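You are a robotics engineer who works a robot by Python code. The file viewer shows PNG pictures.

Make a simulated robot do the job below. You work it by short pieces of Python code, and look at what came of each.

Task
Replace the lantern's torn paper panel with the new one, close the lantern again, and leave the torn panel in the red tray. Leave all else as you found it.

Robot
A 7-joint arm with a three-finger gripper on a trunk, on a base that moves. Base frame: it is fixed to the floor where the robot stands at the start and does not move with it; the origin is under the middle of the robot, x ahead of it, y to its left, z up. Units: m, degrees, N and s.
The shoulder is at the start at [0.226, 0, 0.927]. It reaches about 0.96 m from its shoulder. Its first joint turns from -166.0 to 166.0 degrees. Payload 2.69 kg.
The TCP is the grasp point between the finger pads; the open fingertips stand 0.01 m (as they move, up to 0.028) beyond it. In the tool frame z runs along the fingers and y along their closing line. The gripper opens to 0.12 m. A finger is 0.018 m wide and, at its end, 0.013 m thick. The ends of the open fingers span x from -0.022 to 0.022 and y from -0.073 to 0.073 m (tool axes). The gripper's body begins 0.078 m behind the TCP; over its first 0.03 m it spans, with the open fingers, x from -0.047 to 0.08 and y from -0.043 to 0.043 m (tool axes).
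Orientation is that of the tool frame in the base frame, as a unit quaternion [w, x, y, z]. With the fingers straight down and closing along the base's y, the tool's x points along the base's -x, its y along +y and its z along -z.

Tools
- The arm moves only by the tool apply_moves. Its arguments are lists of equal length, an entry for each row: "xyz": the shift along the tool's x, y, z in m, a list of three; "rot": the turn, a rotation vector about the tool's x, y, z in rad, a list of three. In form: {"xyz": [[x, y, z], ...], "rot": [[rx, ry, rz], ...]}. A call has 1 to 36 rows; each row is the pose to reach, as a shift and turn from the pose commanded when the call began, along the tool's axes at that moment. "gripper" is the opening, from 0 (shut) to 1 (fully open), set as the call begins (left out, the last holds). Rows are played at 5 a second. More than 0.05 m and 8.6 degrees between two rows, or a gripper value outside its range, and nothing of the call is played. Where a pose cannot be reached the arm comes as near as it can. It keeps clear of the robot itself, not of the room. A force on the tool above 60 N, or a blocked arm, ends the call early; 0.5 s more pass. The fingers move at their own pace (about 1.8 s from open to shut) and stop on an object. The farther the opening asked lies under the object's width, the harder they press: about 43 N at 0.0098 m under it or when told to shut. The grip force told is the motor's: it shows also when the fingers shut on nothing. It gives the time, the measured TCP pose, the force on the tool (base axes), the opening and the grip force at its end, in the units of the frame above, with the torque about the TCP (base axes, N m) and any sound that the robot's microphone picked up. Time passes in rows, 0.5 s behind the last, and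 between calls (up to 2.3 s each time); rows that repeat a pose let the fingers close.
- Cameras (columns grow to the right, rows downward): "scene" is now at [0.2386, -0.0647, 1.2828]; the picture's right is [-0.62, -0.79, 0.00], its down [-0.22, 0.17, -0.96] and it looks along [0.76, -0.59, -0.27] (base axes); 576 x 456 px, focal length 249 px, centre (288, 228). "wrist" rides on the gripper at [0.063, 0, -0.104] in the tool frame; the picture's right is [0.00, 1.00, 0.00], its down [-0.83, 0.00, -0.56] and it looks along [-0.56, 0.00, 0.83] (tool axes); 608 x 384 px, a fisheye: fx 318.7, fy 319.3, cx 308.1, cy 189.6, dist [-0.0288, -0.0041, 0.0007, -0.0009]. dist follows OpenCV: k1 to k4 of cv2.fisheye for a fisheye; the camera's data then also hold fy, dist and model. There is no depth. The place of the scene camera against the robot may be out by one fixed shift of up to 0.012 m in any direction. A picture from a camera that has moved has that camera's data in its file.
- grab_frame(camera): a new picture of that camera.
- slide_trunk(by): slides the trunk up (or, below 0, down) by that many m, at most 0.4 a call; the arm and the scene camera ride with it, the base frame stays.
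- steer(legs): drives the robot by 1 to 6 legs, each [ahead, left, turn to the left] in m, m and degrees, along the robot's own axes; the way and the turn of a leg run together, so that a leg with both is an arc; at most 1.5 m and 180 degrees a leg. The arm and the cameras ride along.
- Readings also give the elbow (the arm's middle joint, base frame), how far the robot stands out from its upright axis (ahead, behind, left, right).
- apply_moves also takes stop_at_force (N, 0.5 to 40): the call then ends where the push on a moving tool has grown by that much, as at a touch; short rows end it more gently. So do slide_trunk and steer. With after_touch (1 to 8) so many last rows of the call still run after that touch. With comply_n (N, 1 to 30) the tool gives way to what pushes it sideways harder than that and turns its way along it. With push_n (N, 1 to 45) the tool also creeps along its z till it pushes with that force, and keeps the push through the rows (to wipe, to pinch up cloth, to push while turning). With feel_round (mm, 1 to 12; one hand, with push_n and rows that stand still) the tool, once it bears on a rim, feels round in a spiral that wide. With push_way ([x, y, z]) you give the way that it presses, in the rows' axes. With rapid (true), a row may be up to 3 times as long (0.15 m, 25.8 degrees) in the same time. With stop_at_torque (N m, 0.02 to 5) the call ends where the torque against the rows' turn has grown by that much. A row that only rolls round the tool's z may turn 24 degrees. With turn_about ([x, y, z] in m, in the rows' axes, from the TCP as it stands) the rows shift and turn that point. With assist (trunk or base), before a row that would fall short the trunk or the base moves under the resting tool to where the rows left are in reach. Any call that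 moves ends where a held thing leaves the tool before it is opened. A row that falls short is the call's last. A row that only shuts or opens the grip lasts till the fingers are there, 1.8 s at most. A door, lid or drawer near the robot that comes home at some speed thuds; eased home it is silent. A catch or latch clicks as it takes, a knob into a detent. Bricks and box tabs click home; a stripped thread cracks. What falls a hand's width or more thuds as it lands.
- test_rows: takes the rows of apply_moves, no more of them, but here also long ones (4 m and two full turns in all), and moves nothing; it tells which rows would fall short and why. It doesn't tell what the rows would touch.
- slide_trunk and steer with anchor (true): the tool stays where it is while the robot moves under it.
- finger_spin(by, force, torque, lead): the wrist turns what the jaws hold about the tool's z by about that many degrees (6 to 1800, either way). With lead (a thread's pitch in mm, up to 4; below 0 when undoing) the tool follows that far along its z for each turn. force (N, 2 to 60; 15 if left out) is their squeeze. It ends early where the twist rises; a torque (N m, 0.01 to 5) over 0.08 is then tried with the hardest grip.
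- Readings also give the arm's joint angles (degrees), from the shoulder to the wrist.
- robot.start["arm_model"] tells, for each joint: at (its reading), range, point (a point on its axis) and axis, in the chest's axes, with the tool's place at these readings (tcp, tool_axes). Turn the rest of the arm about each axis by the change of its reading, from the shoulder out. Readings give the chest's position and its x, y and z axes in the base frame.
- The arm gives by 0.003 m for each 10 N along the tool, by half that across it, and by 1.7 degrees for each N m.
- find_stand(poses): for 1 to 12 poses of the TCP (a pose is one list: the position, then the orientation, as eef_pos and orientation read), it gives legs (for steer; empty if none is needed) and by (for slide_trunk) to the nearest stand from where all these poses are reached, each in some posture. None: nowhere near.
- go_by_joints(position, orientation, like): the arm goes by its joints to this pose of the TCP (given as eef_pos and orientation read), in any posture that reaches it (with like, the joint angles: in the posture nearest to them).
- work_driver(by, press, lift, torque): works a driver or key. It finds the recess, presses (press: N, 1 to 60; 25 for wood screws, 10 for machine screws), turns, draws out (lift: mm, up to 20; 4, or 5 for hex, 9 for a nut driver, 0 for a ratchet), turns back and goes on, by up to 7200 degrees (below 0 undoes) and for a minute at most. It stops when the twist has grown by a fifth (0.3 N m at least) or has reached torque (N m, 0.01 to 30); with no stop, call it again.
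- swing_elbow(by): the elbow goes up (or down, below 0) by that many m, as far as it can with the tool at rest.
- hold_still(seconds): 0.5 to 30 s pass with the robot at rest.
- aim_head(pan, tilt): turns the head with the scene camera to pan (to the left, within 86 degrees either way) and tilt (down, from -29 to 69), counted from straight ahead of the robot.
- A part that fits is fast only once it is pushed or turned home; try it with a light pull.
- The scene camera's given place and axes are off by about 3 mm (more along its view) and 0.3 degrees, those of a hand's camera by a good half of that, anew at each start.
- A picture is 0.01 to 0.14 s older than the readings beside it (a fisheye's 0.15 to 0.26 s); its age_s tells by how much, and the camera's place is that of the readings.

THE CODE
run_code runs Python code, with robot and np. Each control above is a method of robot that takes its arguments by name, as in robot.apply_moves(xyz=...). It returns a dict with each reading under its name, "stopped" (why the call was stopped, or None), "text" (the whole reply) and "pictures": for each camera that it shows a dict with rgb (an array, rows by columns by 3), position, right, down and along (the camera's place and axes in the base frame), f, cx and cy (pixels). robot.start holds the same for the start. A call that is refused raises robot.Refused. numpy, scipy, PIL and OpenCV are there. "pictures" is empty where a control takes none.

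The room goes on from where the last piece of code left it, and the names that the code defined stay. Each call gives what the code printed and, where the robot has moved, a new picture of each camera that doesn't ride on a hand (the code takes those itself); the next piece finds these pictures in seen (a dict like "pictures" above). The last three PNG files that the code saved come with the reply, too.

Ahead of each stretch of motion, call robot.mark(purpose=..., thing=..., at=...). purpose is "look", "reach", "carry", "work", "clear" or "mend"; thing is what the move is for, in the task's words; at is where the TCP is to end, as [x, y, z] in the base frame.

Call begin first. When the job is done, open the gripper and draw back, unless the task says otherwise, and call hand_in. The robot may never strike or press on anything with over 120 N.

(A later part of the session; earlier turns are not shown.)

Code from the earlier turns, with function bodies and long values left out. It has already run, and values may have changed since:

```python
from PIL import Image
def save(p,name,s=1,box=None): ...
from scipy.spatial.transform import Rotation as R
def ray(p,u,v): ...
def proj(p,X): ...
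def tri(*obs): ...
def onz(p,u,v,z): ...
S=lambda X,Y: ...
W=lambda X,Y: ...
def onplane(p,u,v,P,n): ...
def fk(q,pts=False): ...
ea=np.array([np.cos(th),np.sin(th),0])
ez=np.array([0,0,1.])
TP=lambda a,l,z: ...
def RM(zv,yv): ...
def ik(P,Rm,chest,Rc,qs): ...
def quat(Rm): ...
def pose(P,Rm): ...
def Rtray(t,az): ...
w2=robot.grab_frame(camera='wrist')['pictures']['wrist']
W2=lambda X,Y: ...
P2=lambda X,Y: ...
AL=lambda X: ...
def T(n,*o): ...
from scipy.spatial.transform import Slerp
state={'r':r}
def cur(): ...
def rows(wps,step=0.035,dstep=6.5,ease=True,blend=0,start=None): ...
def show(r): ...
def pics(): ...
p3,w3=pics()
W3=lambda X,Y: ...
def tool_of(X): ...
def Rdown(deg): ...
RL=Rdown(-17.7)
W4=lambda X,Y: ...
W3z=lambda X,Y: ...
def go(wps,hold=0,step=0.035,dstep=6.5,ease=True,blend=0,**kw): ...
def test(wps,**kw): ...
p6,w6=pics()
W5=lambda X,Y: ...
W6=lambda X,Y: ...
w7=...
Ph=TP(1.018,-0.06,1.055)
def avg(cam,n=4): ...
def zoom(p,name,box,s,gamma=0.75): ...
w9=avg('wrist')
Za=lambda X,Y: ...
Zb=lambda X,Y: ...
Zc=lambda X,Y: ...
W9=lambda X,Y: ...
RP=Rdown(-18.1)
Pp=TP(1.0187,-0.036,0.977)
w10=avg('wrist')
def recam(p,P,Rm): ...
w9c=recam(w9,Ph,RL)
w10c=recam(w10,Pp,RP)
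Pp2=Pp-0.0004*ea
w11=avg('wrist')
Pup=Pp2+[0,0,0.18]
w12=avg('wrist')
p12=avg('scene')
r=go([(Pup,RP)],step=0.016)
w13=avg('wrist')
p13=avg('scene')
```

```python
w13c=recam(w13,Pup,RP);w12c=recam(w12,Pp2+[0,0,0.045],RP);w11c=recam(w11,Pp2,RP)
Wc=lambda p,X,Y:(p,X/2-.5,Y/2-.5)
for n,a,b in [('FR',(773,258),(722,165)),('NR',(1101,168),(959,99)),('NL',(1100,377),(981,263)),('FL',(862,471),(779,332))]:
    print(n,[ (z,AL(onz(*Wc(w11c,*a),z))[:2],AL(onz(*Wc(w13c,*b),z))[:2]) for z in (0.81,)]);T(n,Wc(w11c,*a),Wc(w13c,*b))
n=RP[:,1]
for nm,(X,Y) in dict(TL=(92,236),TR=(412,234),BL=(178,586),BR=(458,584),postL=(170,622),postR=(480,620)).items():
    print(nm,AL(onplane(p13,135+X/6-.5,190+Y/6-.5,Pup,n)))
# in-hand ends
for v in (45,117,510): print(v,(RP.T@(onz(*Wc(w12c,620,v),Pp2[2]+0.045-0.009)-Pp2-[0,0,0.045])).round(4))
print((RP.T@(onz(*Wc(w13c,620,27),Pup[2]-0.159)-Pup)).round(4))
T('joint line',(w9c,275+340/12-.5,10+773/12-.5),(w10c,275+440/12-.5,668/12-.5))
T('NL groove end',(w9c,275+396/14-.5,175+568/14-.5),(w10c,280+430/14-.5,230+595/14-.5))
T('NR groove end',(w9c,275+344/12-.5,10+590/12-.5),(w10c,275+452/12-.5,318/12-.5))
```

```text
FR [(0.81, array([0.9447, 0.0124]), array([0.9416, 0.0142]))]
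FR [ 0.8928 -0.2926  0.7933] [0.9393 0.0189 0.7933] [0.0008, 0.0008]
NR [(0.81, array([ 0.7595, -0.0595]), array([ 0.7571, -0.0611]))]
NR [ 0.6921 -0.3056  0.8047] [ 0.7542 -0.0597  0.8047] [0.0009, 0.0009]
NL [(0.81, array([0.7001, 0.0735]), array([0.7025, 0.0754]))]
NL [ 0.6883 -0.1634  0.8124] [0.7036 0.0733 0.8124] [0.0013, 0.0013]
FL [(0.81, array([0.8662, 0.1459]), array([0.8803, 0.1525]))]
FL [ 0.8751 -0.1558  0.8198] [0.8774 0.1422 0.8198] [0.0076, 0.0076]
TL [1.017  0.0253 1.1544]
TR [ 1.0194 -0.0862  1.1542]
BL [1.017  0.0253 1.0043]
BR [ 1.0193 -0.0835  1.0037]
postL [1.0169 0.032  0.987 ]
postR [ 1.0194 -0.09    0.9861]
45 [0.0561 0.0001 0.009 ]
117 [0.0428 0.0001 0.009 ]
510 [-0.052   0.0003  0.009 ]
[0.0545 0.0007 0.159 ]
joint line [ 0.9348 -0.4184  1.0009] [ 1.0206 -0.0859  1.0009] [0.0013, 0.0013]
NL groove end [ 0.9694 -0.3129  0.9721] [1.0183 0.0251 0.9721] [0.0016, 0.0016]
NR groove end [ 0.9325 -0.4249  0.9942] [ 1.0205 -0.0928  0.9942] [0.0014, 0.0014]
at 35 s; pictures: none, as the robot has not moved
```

```python
T('rod tip',Wc(w13,1028,60),Wc(w12,1127,92),Wc(w9,1089,100),Wc(w11,1165,105),Wc(w6,1141,103),Wc(w7,1135,218))
T('rod collar',Wc(w13,1174,106),Wc(w7,1192,208))
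zoom(w13,'a.png',(490,0,608,110),8);zoom(w7,'b.png',(540,0,608,170),6);zoom(w3,'c.png',(520,0,608,120),8)
print(AL(np.array([0.1803,-0.3434,0])))
```

```text
rod tip [ 0.4874 -0.3001  0.6605] [ 0.5592 -0.1221  0.6605] [0.0227, 0.0083, 0.0105, 0.0129, 0.0105, 0.033]
rod collar [-0.0867 -0.1049  0.3011] [-0.0472 -0.1277  0.3011] [0.038, 0.038]
[ 0.2837 -0.2645  0.    ]
at 35 s; pictures: a.png, b.png, c.png
```

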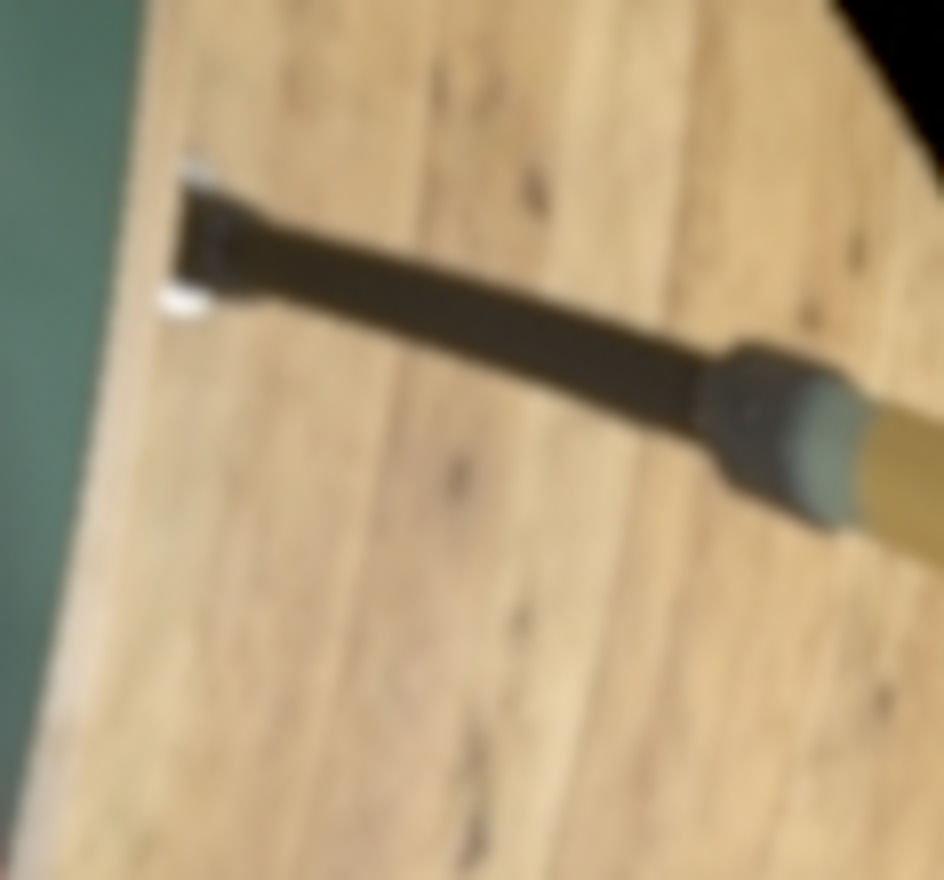

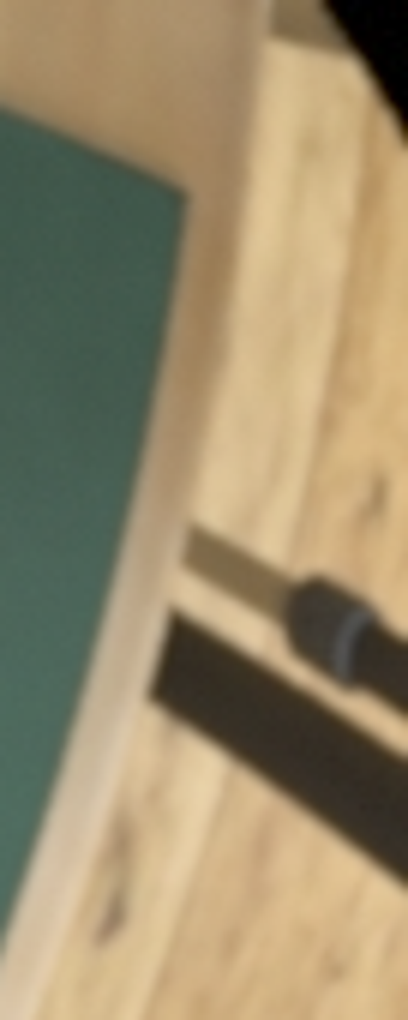

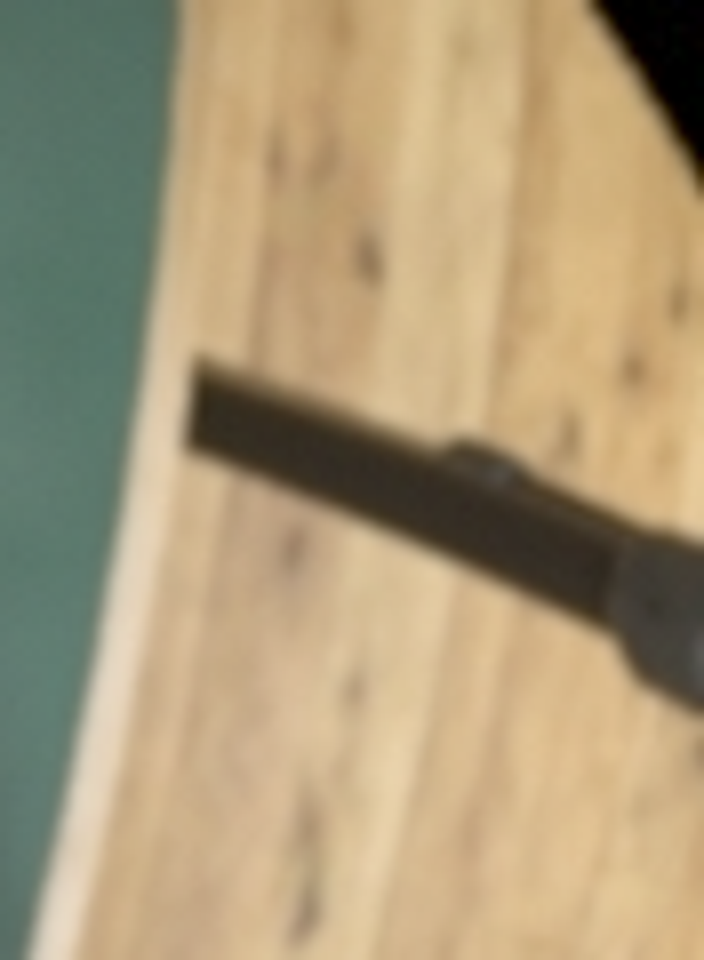

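```python
az=3.0;h=np.array([np.cos(np.radians(az)),np.sin(np.radians(az)),0]);hl=np.cross(ez,h)
Ct=TP(0.82,0.042,0.786)
def traypose(t,lift=0.0,edge=0.078):
    Rm=Rtray(t,az);E=Ct+h*edge+[0,0,0.003+lift]
    return E-Rm[:,2]*0.158-Rm[:,0]*0.001,Rm
Rc=R.from_rotvec([0,0,np.radians(-19.0)]).as_matrix()
for back in (0.0,0.1,0.15,0.2):
    ch=np.array([0.2975,-0.385,1.026])-Rc[:,0]*back;print('back',back)
    q=np.array(r['joint angles']);Pa=Pup-Rc[:,0]*back
    for t in (25,35):
        Pb,Rb=traypose(t);q=np.array(r['joint angles'])
        sl=Slerp([0,1],R.from_matrix([RP,Rb]))
        for u in (0.25,0.5,0.75,1):
            q,e=ik(Pa*(1-u)+Pb*u,sl(u).as_matrix(),ch,Rc,q)
        print('  ',t,AL(Pb),q.round(0),round(e,2),(fk(q,True)[2][3]).round(2))
for t in (25,35):
    print(robot.find_stand(poses=[pose(*traypose(t)),pose(*traypose(t,0.06))])['text'])
```

```text
back 0.0
   25 [0.7593 0.0182 0.8558] [-161.   48.   99.  147.  120.   54.   91.] 4.38 [-0.14  0.12 -0.25]
   35 [0.772  0.0234 0.8796] [-136.   42.   73.  147.  121.   84.   79.] 3.4 [-0.06  0.2  -0.26]
back 0.1
   25 [0.7593 0.0182 0.8558] [-135.   39.   94.  147.  148.   67.   71.] 0.77 [-0.04  0.18 -0.28]
   35 [0.772  0.0234 0.8796] [-121.   72.   87.  145.  136.   66.   44.] 0.0 [-0.05  0.31 -0.11]
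back 0.15
   25 [0.7593 0.0182 0.8558] [-122.   44.   91.  143.  155.   67.   61.] 0.0 [-0.    0.23 -0.26]
   35 [0.772  0.0234 0.8796] [-111.   76.   87.  139.  139.   66.   37.] 0.0 [ 0.    0.34 -0.08]
back 0.2
   25 [0.7593 0.0182 0.8558] [-110.   51.   88.  136.  158.   66.   51.] 0.0 [ 0.04  0.28 -0.23]
   35 [0.772  0.0234 0.8796] [-103.   80.   88.  132.  140.   64.   32.] 0.0 [ 0.06  0.35 -0.06]
legs: [[0.0, -0.075, 0.0]]
by: 0.0
legs: [[0.0, -0.075, 0.0]]
by: 0.0
at 35 s; pictures: scene
```

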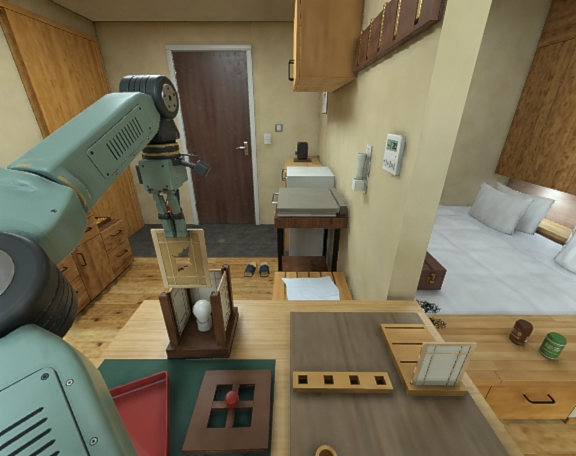

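```python
robot.mark(purpose="carry",thing="torn paper panel",at=traypose(32,0,0.085)[0].tolist())
r=robot.steer(legs=[[-0.19,0,0]]);state['r']=r;state['cmd']=None;show(r);print(r['robot x, y, heading'])
Pb,Rb=traypose(32,0.035,0.078)
P,Rm=cur()
Rmid=Slerp([0,1],R.from_matrix([Rm,Rb]))(0.6).as_matrix()
wp=[(0.5*(P+Pb)+[0,0,0.005],Rmid),(Pb,Rb)]
test(wp,blend=1.5)
for Pq,Rq in [(P,Rm)]+wp: print(AL(Pq),'edge',AL(Pq+Rq[:,2]*0.158))
```

```text
stopped: None | AL [ 0.8275 -0.0366  1.1568] F [0.2, -0.3, 0.6] M [0.0, -0.03, 0.02] gap 0.0038 40.0 q [-57.6, 122.0, 78.6, 56.3, 67.2, 115.4, 81.9]
    ['trunk travel left (down, up): [-0.604, 0.009]'] z [ 0.004 -0.002 -1.   ] y [-0.95   0.313 -0.004]
[-0.0031, -0.2868, -19.1]
12 every row is in reach
[ 0.8275 -0.0366  1.1568] edge [ 0.8282 -0.0367  0.9988]
[ 0.7977 -0.0074  1.0373] edge [0.8841 0.02   0.9079]
[0.7678 0.0217 0.9077] edge [0.8918 0.0725 0.824 ]
at 37 s; pictures: scene
```

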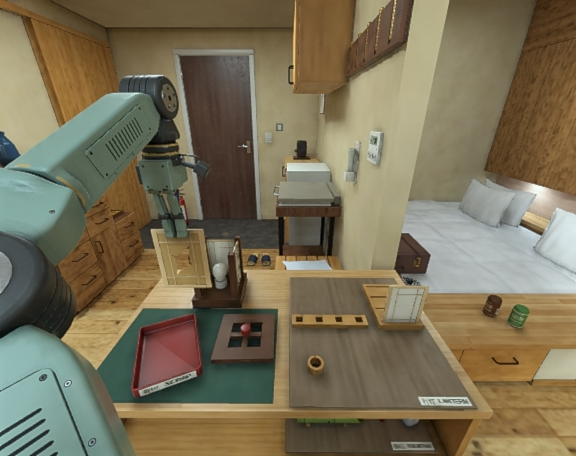

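```python
r=go(wp,blend=1.5,step=0.03,dstep=6)
print(r['elbow'])
w14=avg('wrist');p14=avg('scene');save(w14,'b.png',2);zoom(p14,'a.png',(60,280,260,456),5)
for s_,l_ in [(1,1),(1,-1),(-1,-1),(-1,1)]:
    X=Ct+h*0.1*s_+hl*0.0725*l_+[0,0,0.025];print(s_,l_,proj(w14,X)*2,(proj(p14,X)-[60,280])*5)
```

```text
stopped: None | AL [0.7681 0.0214 0.9072] F [0.9, -0.9, -0.4] M [-0.02, -0.01, -0.01] gap 0.0038 40.6 q [-105.6, 85.2, 86.7, 134.8, 139.6, 61.4, 28.2]
    ["joints allow a turn about the tool's z of: [70.0, -260.0]", 'trunk travel left (down, up): [-0.604, 0.009]'] z [ 0.847  0.041 -0.531] y [-0.53  -0.031 -0.848]
[0.2682, 0.0024, 0.997]
1 1 [611.92651703 283.18581696] [421.69772515 244.26280341]
1 -1 [613.77078477 -14.51237637] [686.99162546 175.11861744]
-1 -1 [1093.36256118   42.03574667] [716.28581254 455.51168665]
-1 1 [950.77702389 530.12270016] [371.57126596 571.71833236]
at 40 s; pictures: scene, b.png, a.png
```

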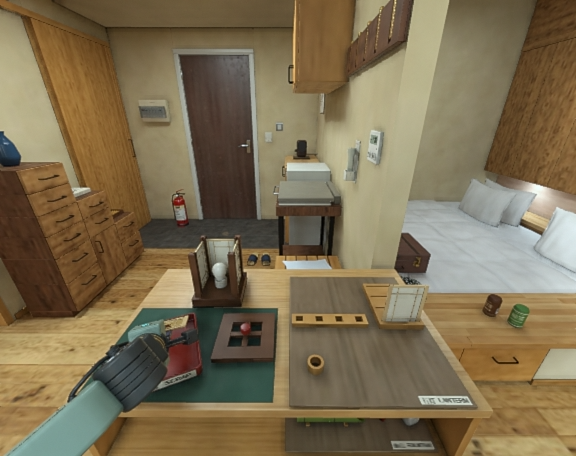

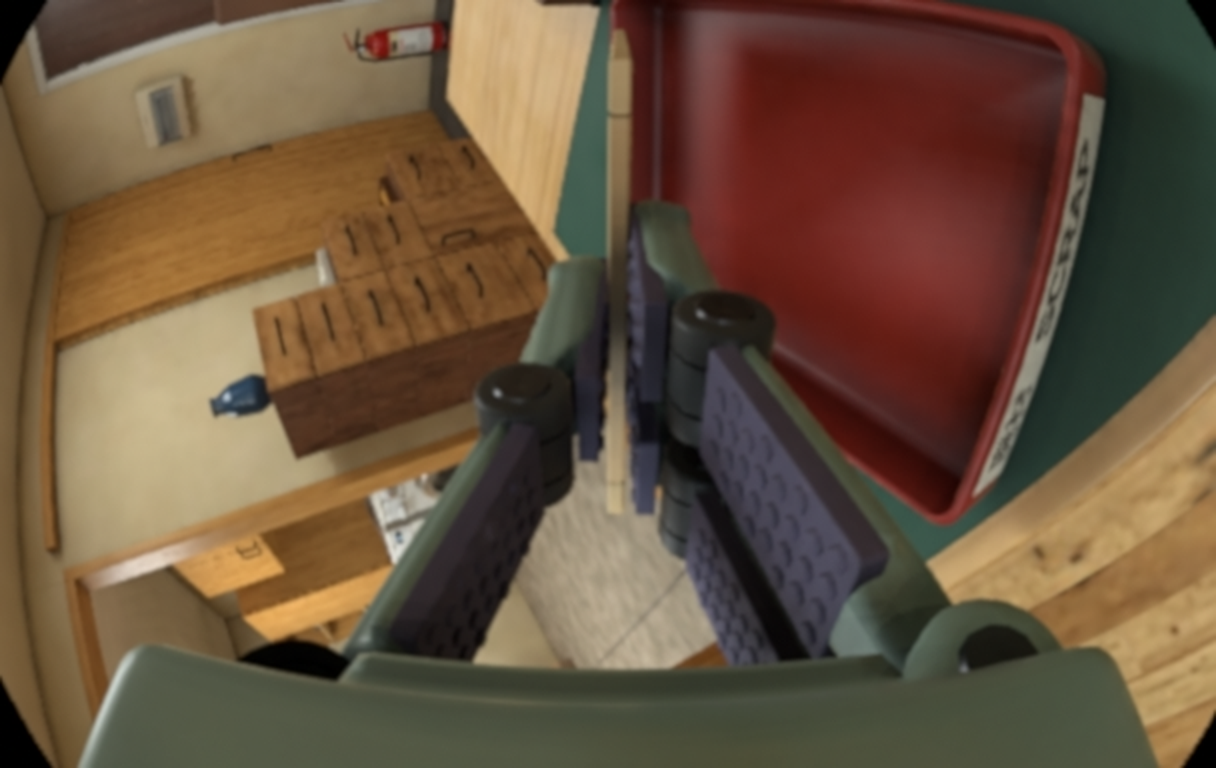

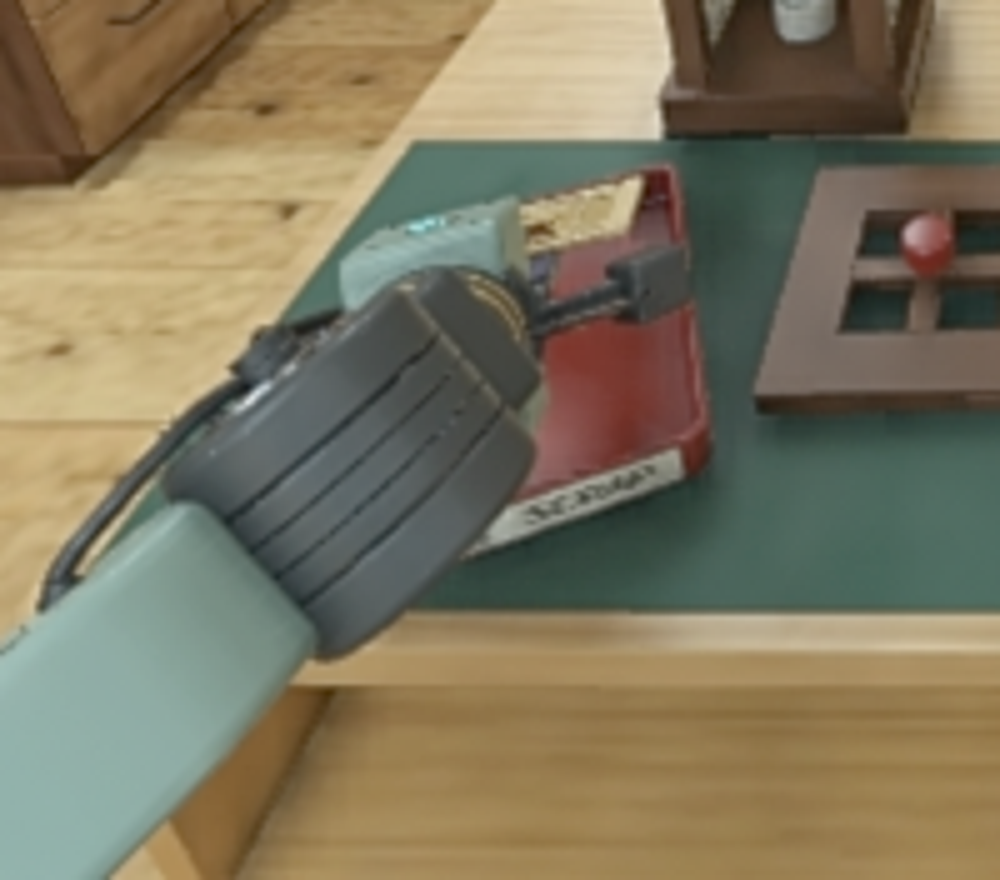

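```python
Pb2,Rb=traypose(32,-0.008,0.083)
r=go([(traypose(32,0.012,0.083)[0],Rb),(Pb2,Rb)],step=0.005,ease=False,stop_at_force=2.0)
P,Rm=cur();print('edge',AL(P+Rm[:,2]*0.158),(P+Rm[:,2]*0.158-Ct)@h)
w15=avg('wrist');p15=avg('scene');save(w15,'b.png',2);zoom(p15,'a.png',(60,280,260,456),5)
```

```text
stopped: stopped in row 9: the force on the tool changed by as much as was asked; the commanded pose now lies on the row's line, as far along as the tool got | AL [0.7724 0.0232 0.8726] F [0.1, 0.0, -0.5] M [0.0, -0.02, 0.02] gap 0.0038 40.5 q [-105.4, 81.6, 91.5, 133.8, 145.8, 60.3, 27.9]
    ["joints allow a turn about the tool's z of: [80.0, -260.0]", 'trunk travel left (down, up): [-0.602, 0.011]', "stopped in row 9: the force on the tool changed by as much as was asked; the commanded pose now lies on the row's line, as far along as the tool got"] z [ 0.848  0.042 -0.529] y [-0.528 -0.029 -0.849]
edge [0.8967 0.0737 0.789 ] 0.08294296793774751
at 42 s; pictures: scene, b.png, a.png
```

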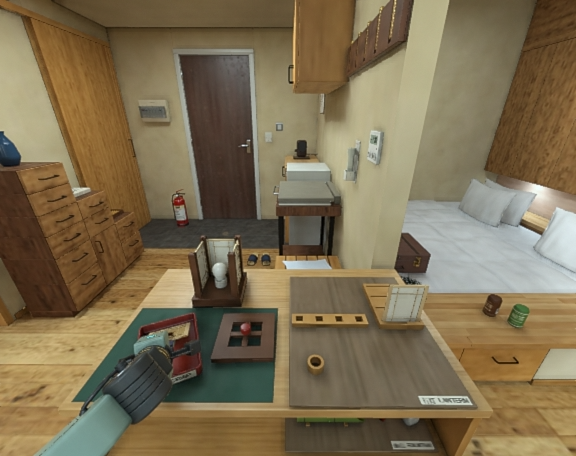

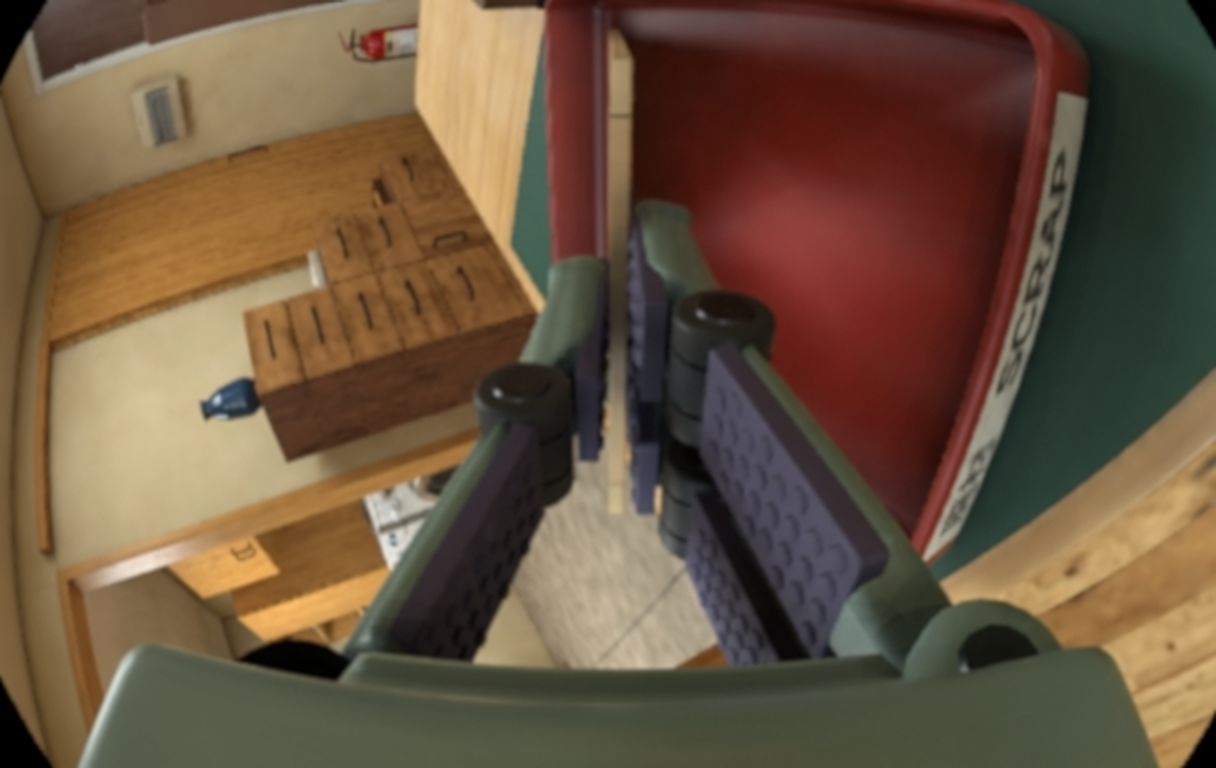

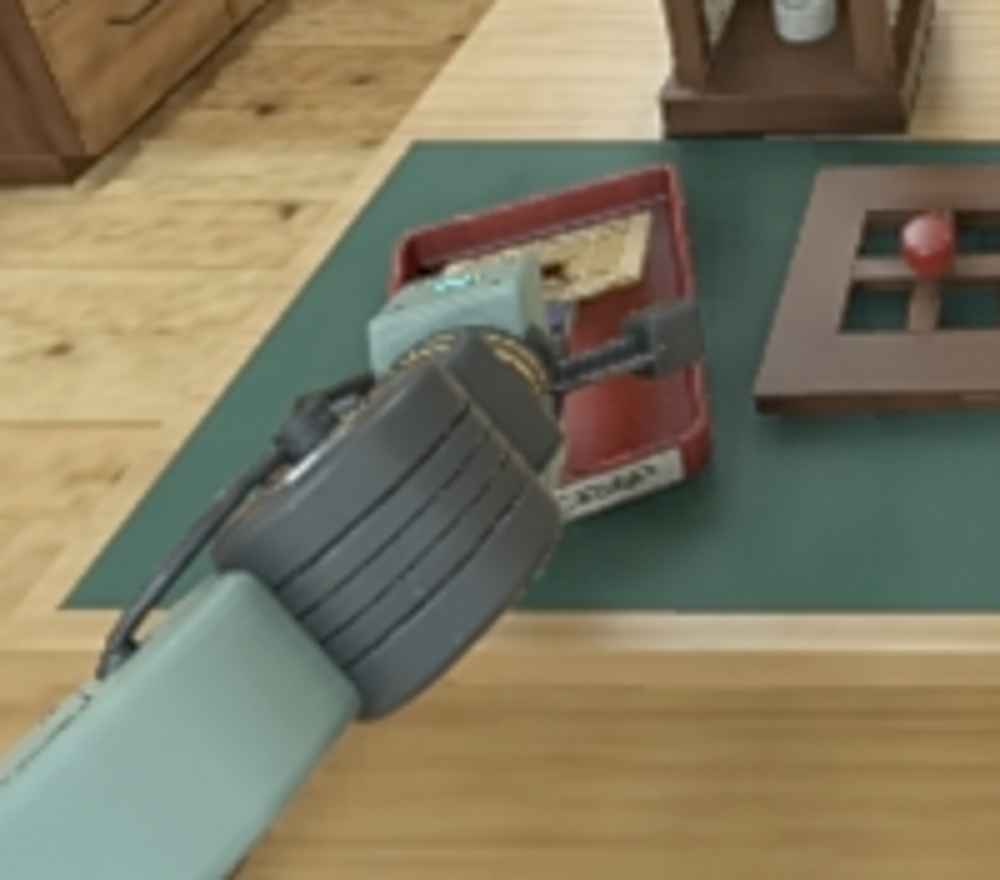

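```python
def tippose(s,z,t):
    Rm=Rtray(t,az);X=Ct+h*s;X[2]=z
    return X-Rm@np.array([0.001,0.017,0.027]),Rm
P,Rm=cur()
wp=[tippose(-0.054,0.816,40),tippose(-0.073,0.814,50)]
xyz,rot=rows(wp,step=0.007,dstep=2.5,blend=1)
xyz=[[0,0,0]]*2+xyz;rot=[[0,0,0]]*2+rot
print(robot.test_rows(xyz=xyz,rot=rot)['text'],len(xyz))
r=robot.apply_moves(xyz=xyz,rot=rot,gripper=0.28);state['r']=r;state['cmd']=None;show(r)
w16=avg('wrist');p16=avg('scene');save(w16,'b.png',2);zoom(p16,'a.png',(60,280,260,456),5)
```

```text
every row is in reach 12
stopped: None | AL [0.7493 0.0134 0.8474] F [0.6, 0.2, -0.7] M [0.03, 0.04, -0.01] gap 0.034 0.1 q [-101.9, 89.3, 89.2, 130.0, 122.5, 66.8, 33.4]
    ["joints allow a turn about the tool's z of: [90.0, -260.0]", 'trunk travel left (down, up): [-0.602, 0.011]'] z [ 0.64   0.035 -0.767] y [-0.767 -0.037 -0.641]
at 46 s; pictures: scene, b.png, a.png
```

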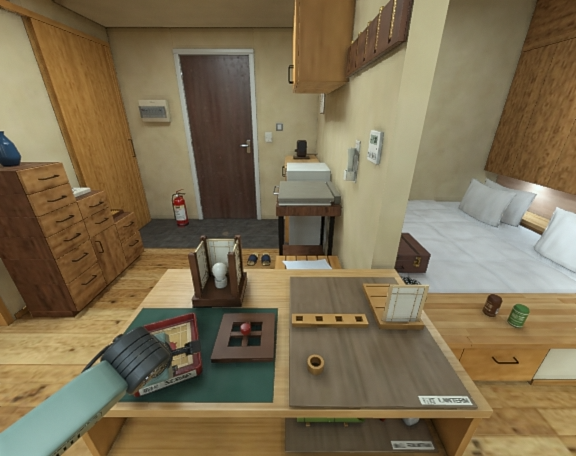

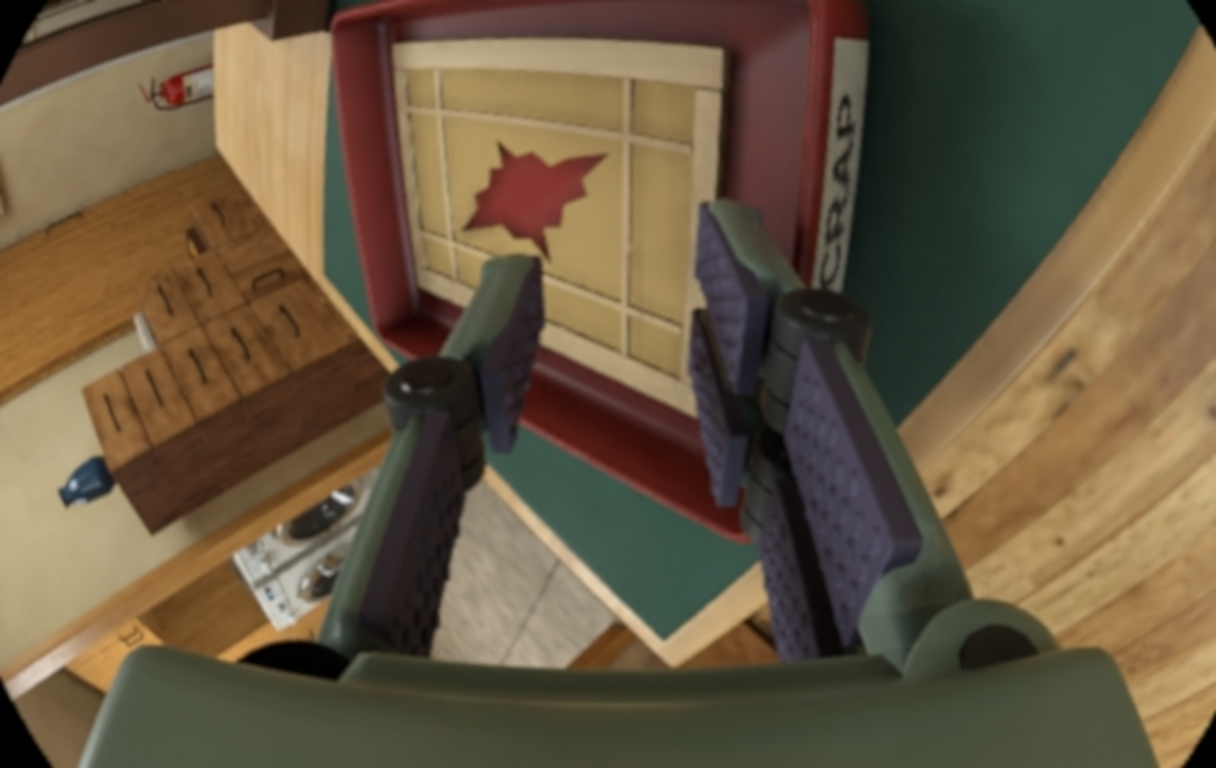

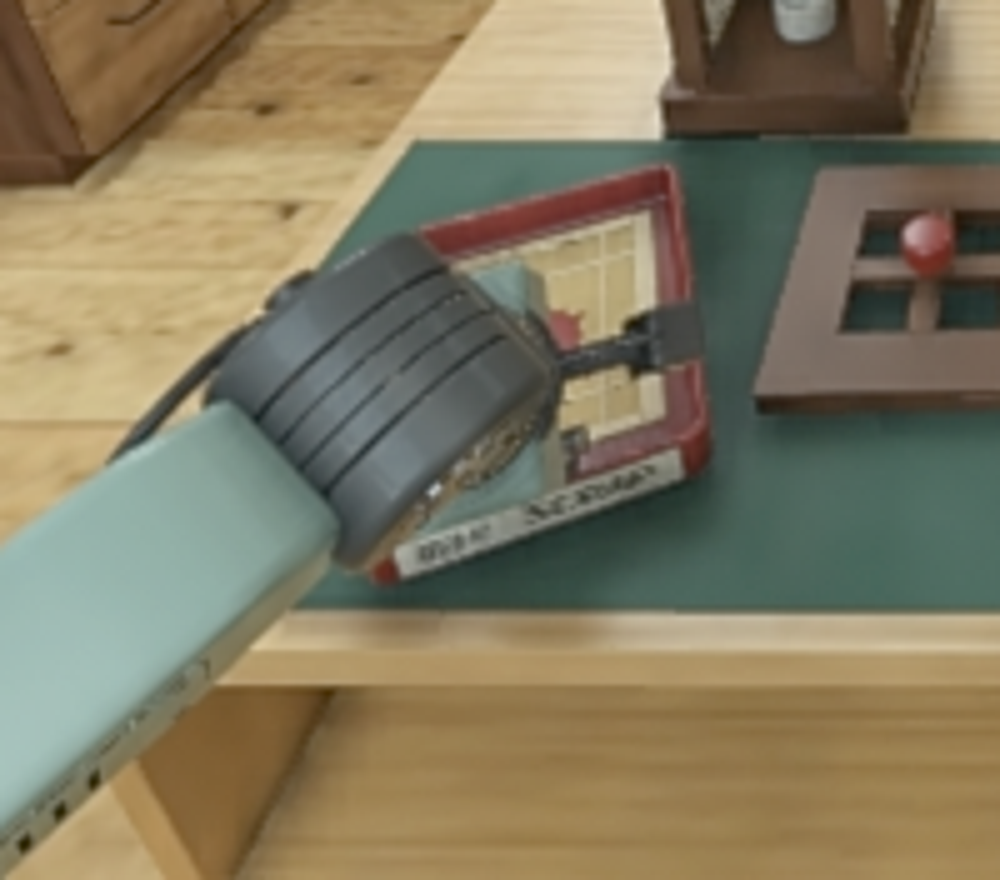

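```python
RN=Rdown(-19.3)
P,Rm=cur()
Pn_h=TP(0.912,-0.625,1.03)
fw=np.array([np.cos(np.radians(-19.1)),np.sin(np.radians(-19.1)),0])
wp=[(P+[0,0,0.07],Rtray(58,0)),(TP(0.76,-0.15,1.0),Rtray(82,-12)),(Pn_h-0.19*fw,RN)]
t=test(wp,blend=1.5,step=0.04)
if 'every row' in t['text']:
    robot.mark(purpose="reach",thing="new paper panel",at=Pn_h.tolist())
    r=go(wp,blend=1.5,step=0.04,gripper=0.35)
    r=robot.steer(legs=[[0.19,0,0]]);state['r']=r;state['cmd']=None;show(r);print(r['robot x, y, heading'])
    w17=avg('wrist');p17=avg('scene');save(w17,'b.png',2);save(p17,'a.png',2)
```

```text
20 every row is in reach
stopped: None | AL [ 0.7223 -0.6263  1.0305] F [0.0, 1.1, -0.9] M [-0.02, 0.0, -0.03] gap 0.0419 0.1 q [-2.7, 114.7, 81.6, 80.6, 66.4, 101.7, 7.7]
    ["joints allow a turn about the tool's z of: [160.0, -180.0]", 'trunk travel left (down, up): [-0.602, 0.011]'] z [ 0.     0.003 -1.   ] y [-0.945  0.327  0.   ]
stopped: None | AL [ 0.912  -0.6252  1.0309] F [0.0, -0.4, -0.8] M [0.0, 0.01, 0.0] gap 0.0419 0.0 q [-2.9, 114.7, 81.5, 80.8, 66.4, 101.6, 7.7]
    ['trunk travel left (down, up): [-0.602, 0.012]'] z [ 0.002  0.001 -1.   ] y [-0.945  0.327 -0.001]
[0.1758, -0.34, -19.4]
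at 52 s; pictures: scene, b.png, a.png
```

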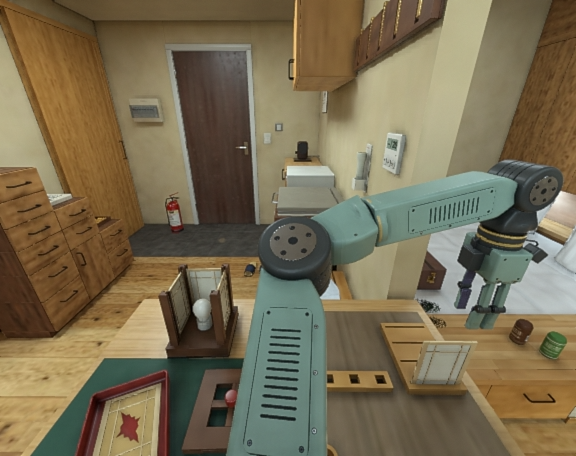

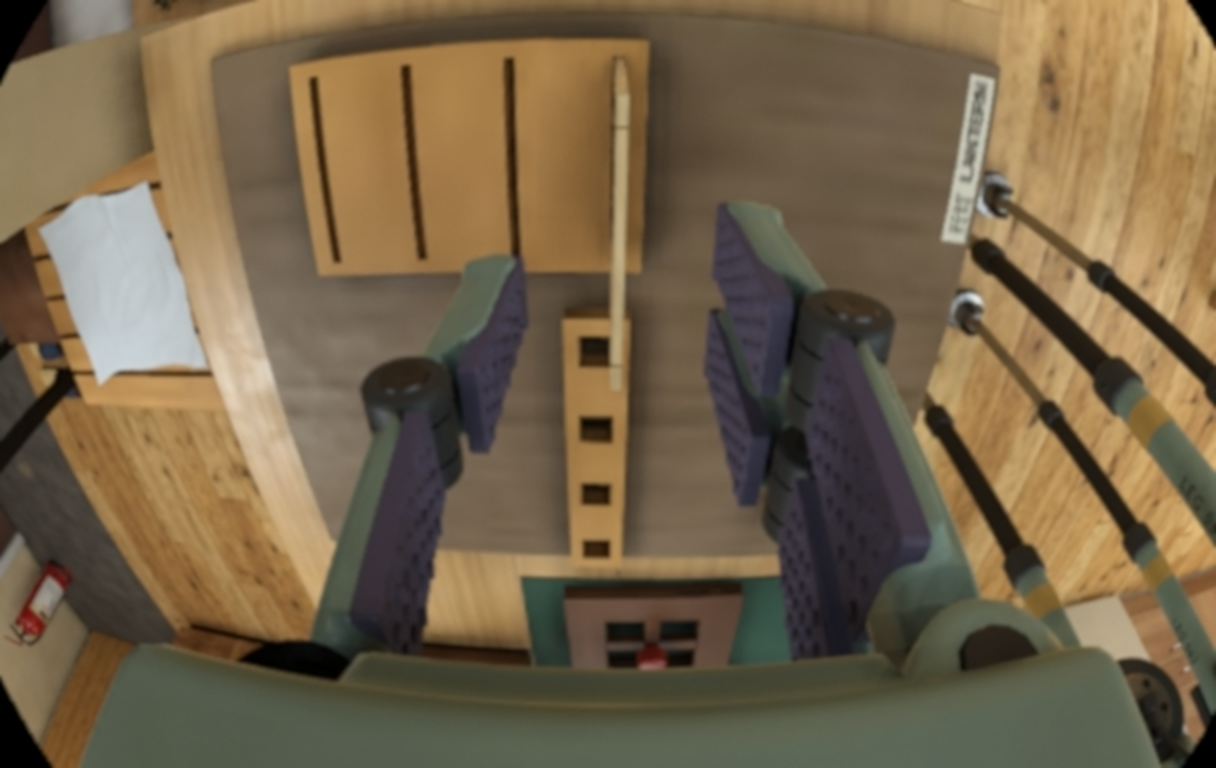

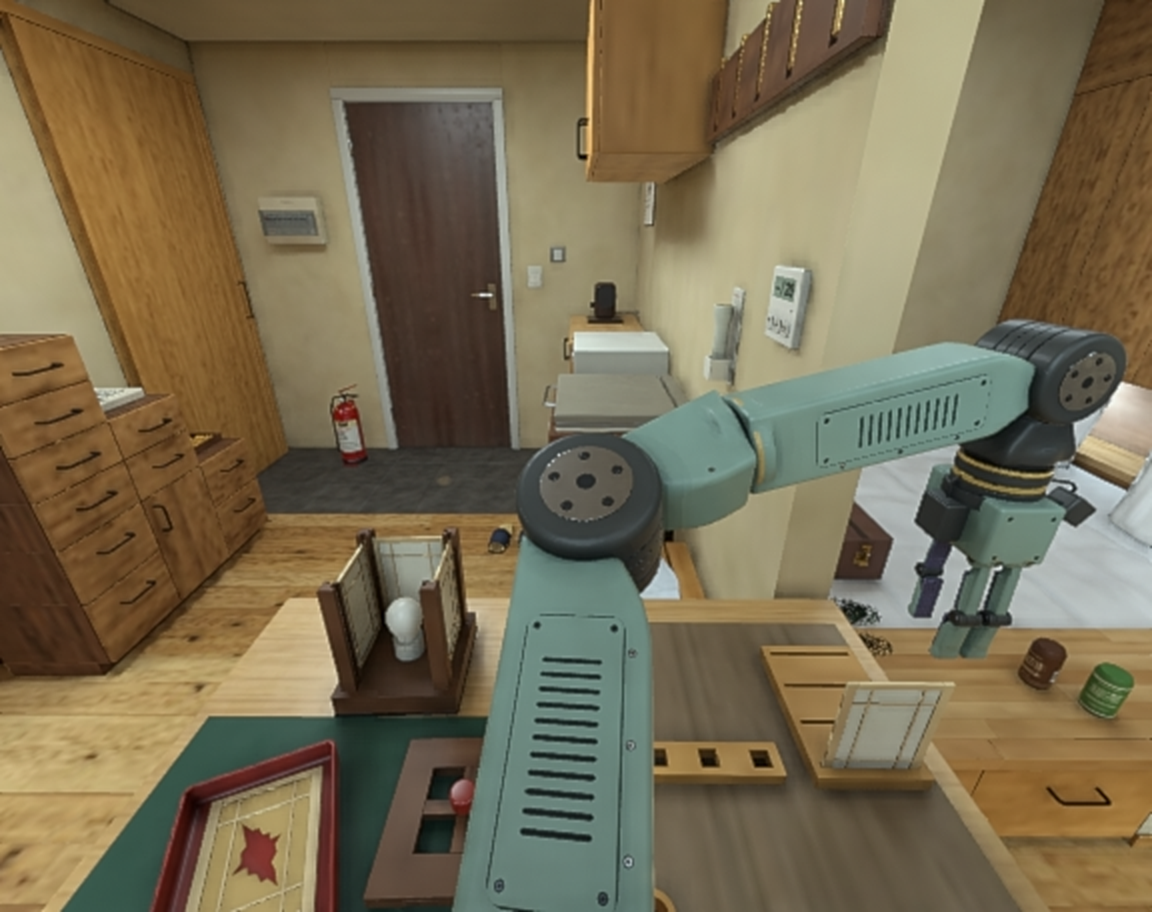

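```python
zoom(w17,'a.png',(290,15,330,85),14,1.0);zoom(w17,'b.png',(290,160,330,210),14,1.0);zoom(w16,'c.png',(180,10,380,130),5,1.0)
T('TL',Wc(w17,616,390),(w2,190+688/8-.5,135+552/8-.5))
T('TR',Wc(w17,622,93),(w2,190+84/8-.5,135+541/8-.5))
for z in (0.93,0.935,0.94):
    print(z,[AL(onz(*Wc(w17,*xy),z)) for xy in [(622,93),(621.5,127),(616,390)]])
```

```text
TL [ 0.6787 -0.8212  0.9372] [ 0.912  -0.5507  0.9372] [0.0011, 0.0011]
TR [ 0.6416 -0.9243  0.9368] [ 0.911  -0.6603  0.9368] [0.0012, 0.0012]
0.93 [array([ 0.9117, -0.6584,  0.93  ]), array([ 0.9118, -0.647 ,  0.93  ]), array([ 0.9127, -0.5447,  0.93  ])]
0.935 [array([ 0.9118, -0.6591,  0.935 ]), array([ 0.9119, -0.6479,  0.935 ]), array([ 0.9128, -0.5482,  0.935 ])]
0.94 [array([ 0.9119, -0.6598,  0.94  ]), array([ 0.9119, -0.6489,  0.94  ]), array([ 0.9128, -0.5517,  0.94  ])]
at 52 s; pictures: a.png, b.png, c.png
```

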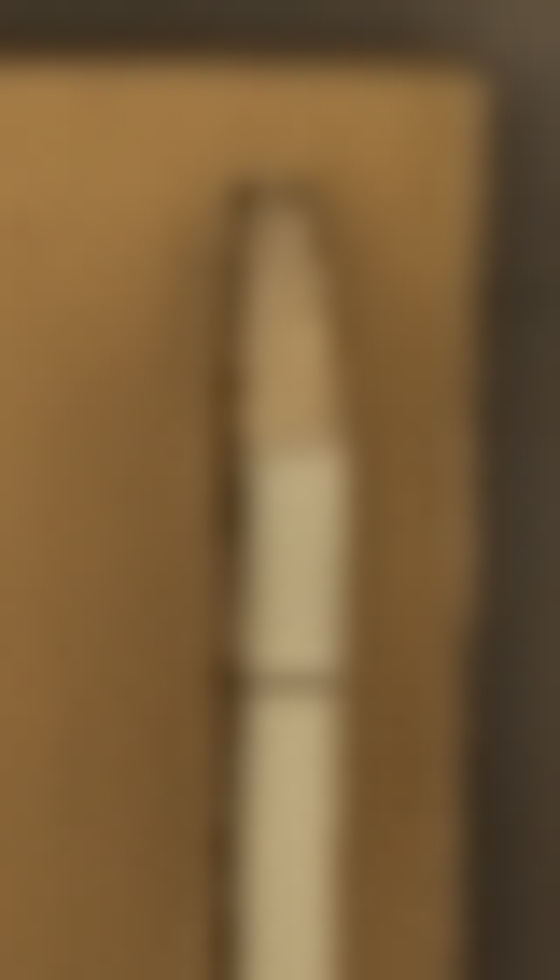

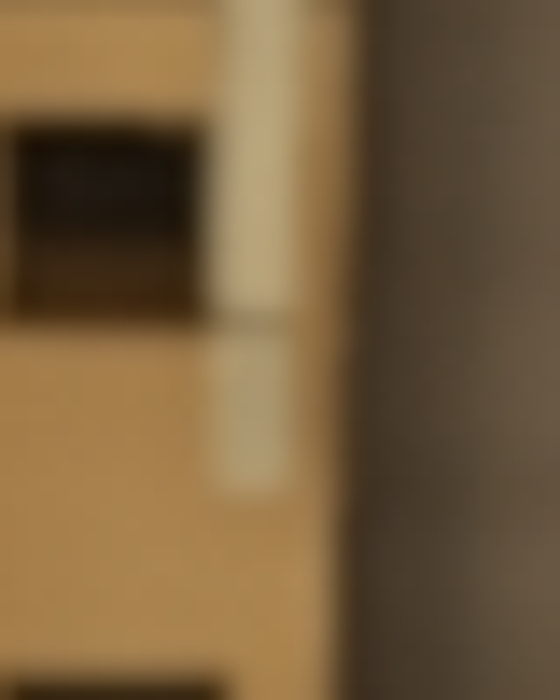

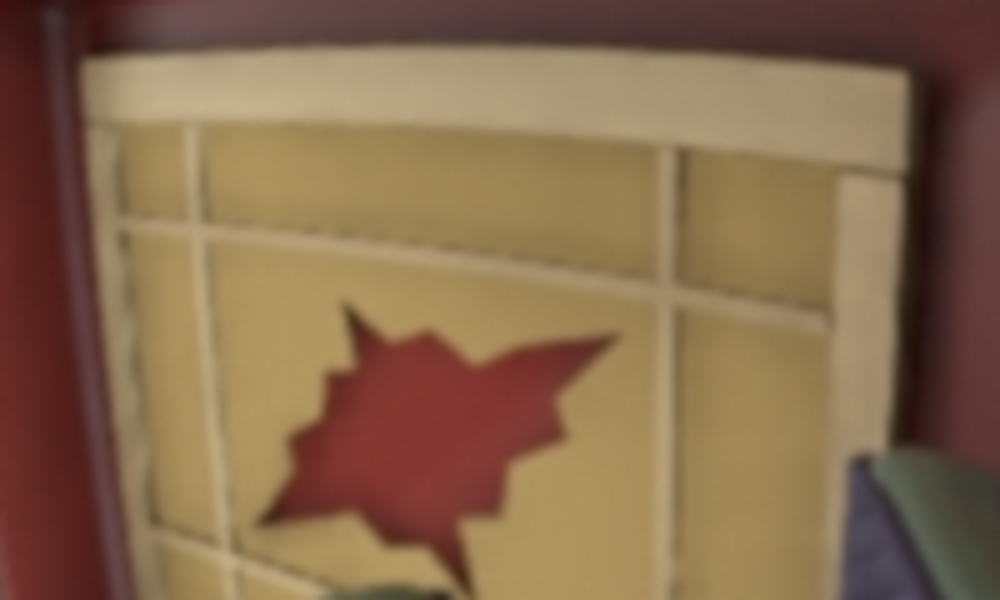

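```python
RN=Rdown(-19.6)
Pn=TP(0.9121,-0.6065,0.9506)
robot.mark(purpose="reach",thing="new paper panel",at=Pn.tolist())
r=go([(Pn+[0,0,0.04],RN),(Pn,RN)],step=0.02,blend=0.8,gripper=0.22)
w18=avg('wrist');save(w18,'b.png',2)
def side(ps,name,box,s):
    ims=[Image.fromarray(p['rgb']).crop(box) for p in ps];w,hh=ims[0].size
    o=Image.new('RGB',(w*len(ps),hh))
    for i,im in enumerate(ims): o.paste(im,(i*w,0))
    o.resize((o.width*s,o.height*s),Image.BICUBIC).save(name)
side([w14,w18],'a.png',(290,5,330,75),12);side([w14,w18],'c.png',(290,220,330,270),12)
```

```text
stopped: None | AL [ 0.9139 -0.6058  0.9496] F [0.1, 0.4, -0.1] M [0.01, 0.0, 0.02] gap 0.026 0.2 q [-8.0, 109.1, 84.9, 91.3, 70.8, 94.5, 5.5]
    ["joints allow a turn about the tool's z of: [170.0, -180.0]", 'trunk travel left (down, up): [-0.602, 0.012]'] z [ 0.002  0.001 -1.   ] y [-0.943  0.332 -0.001]
at 54 s; pictures: scene, b.png, a.png, c.png
```

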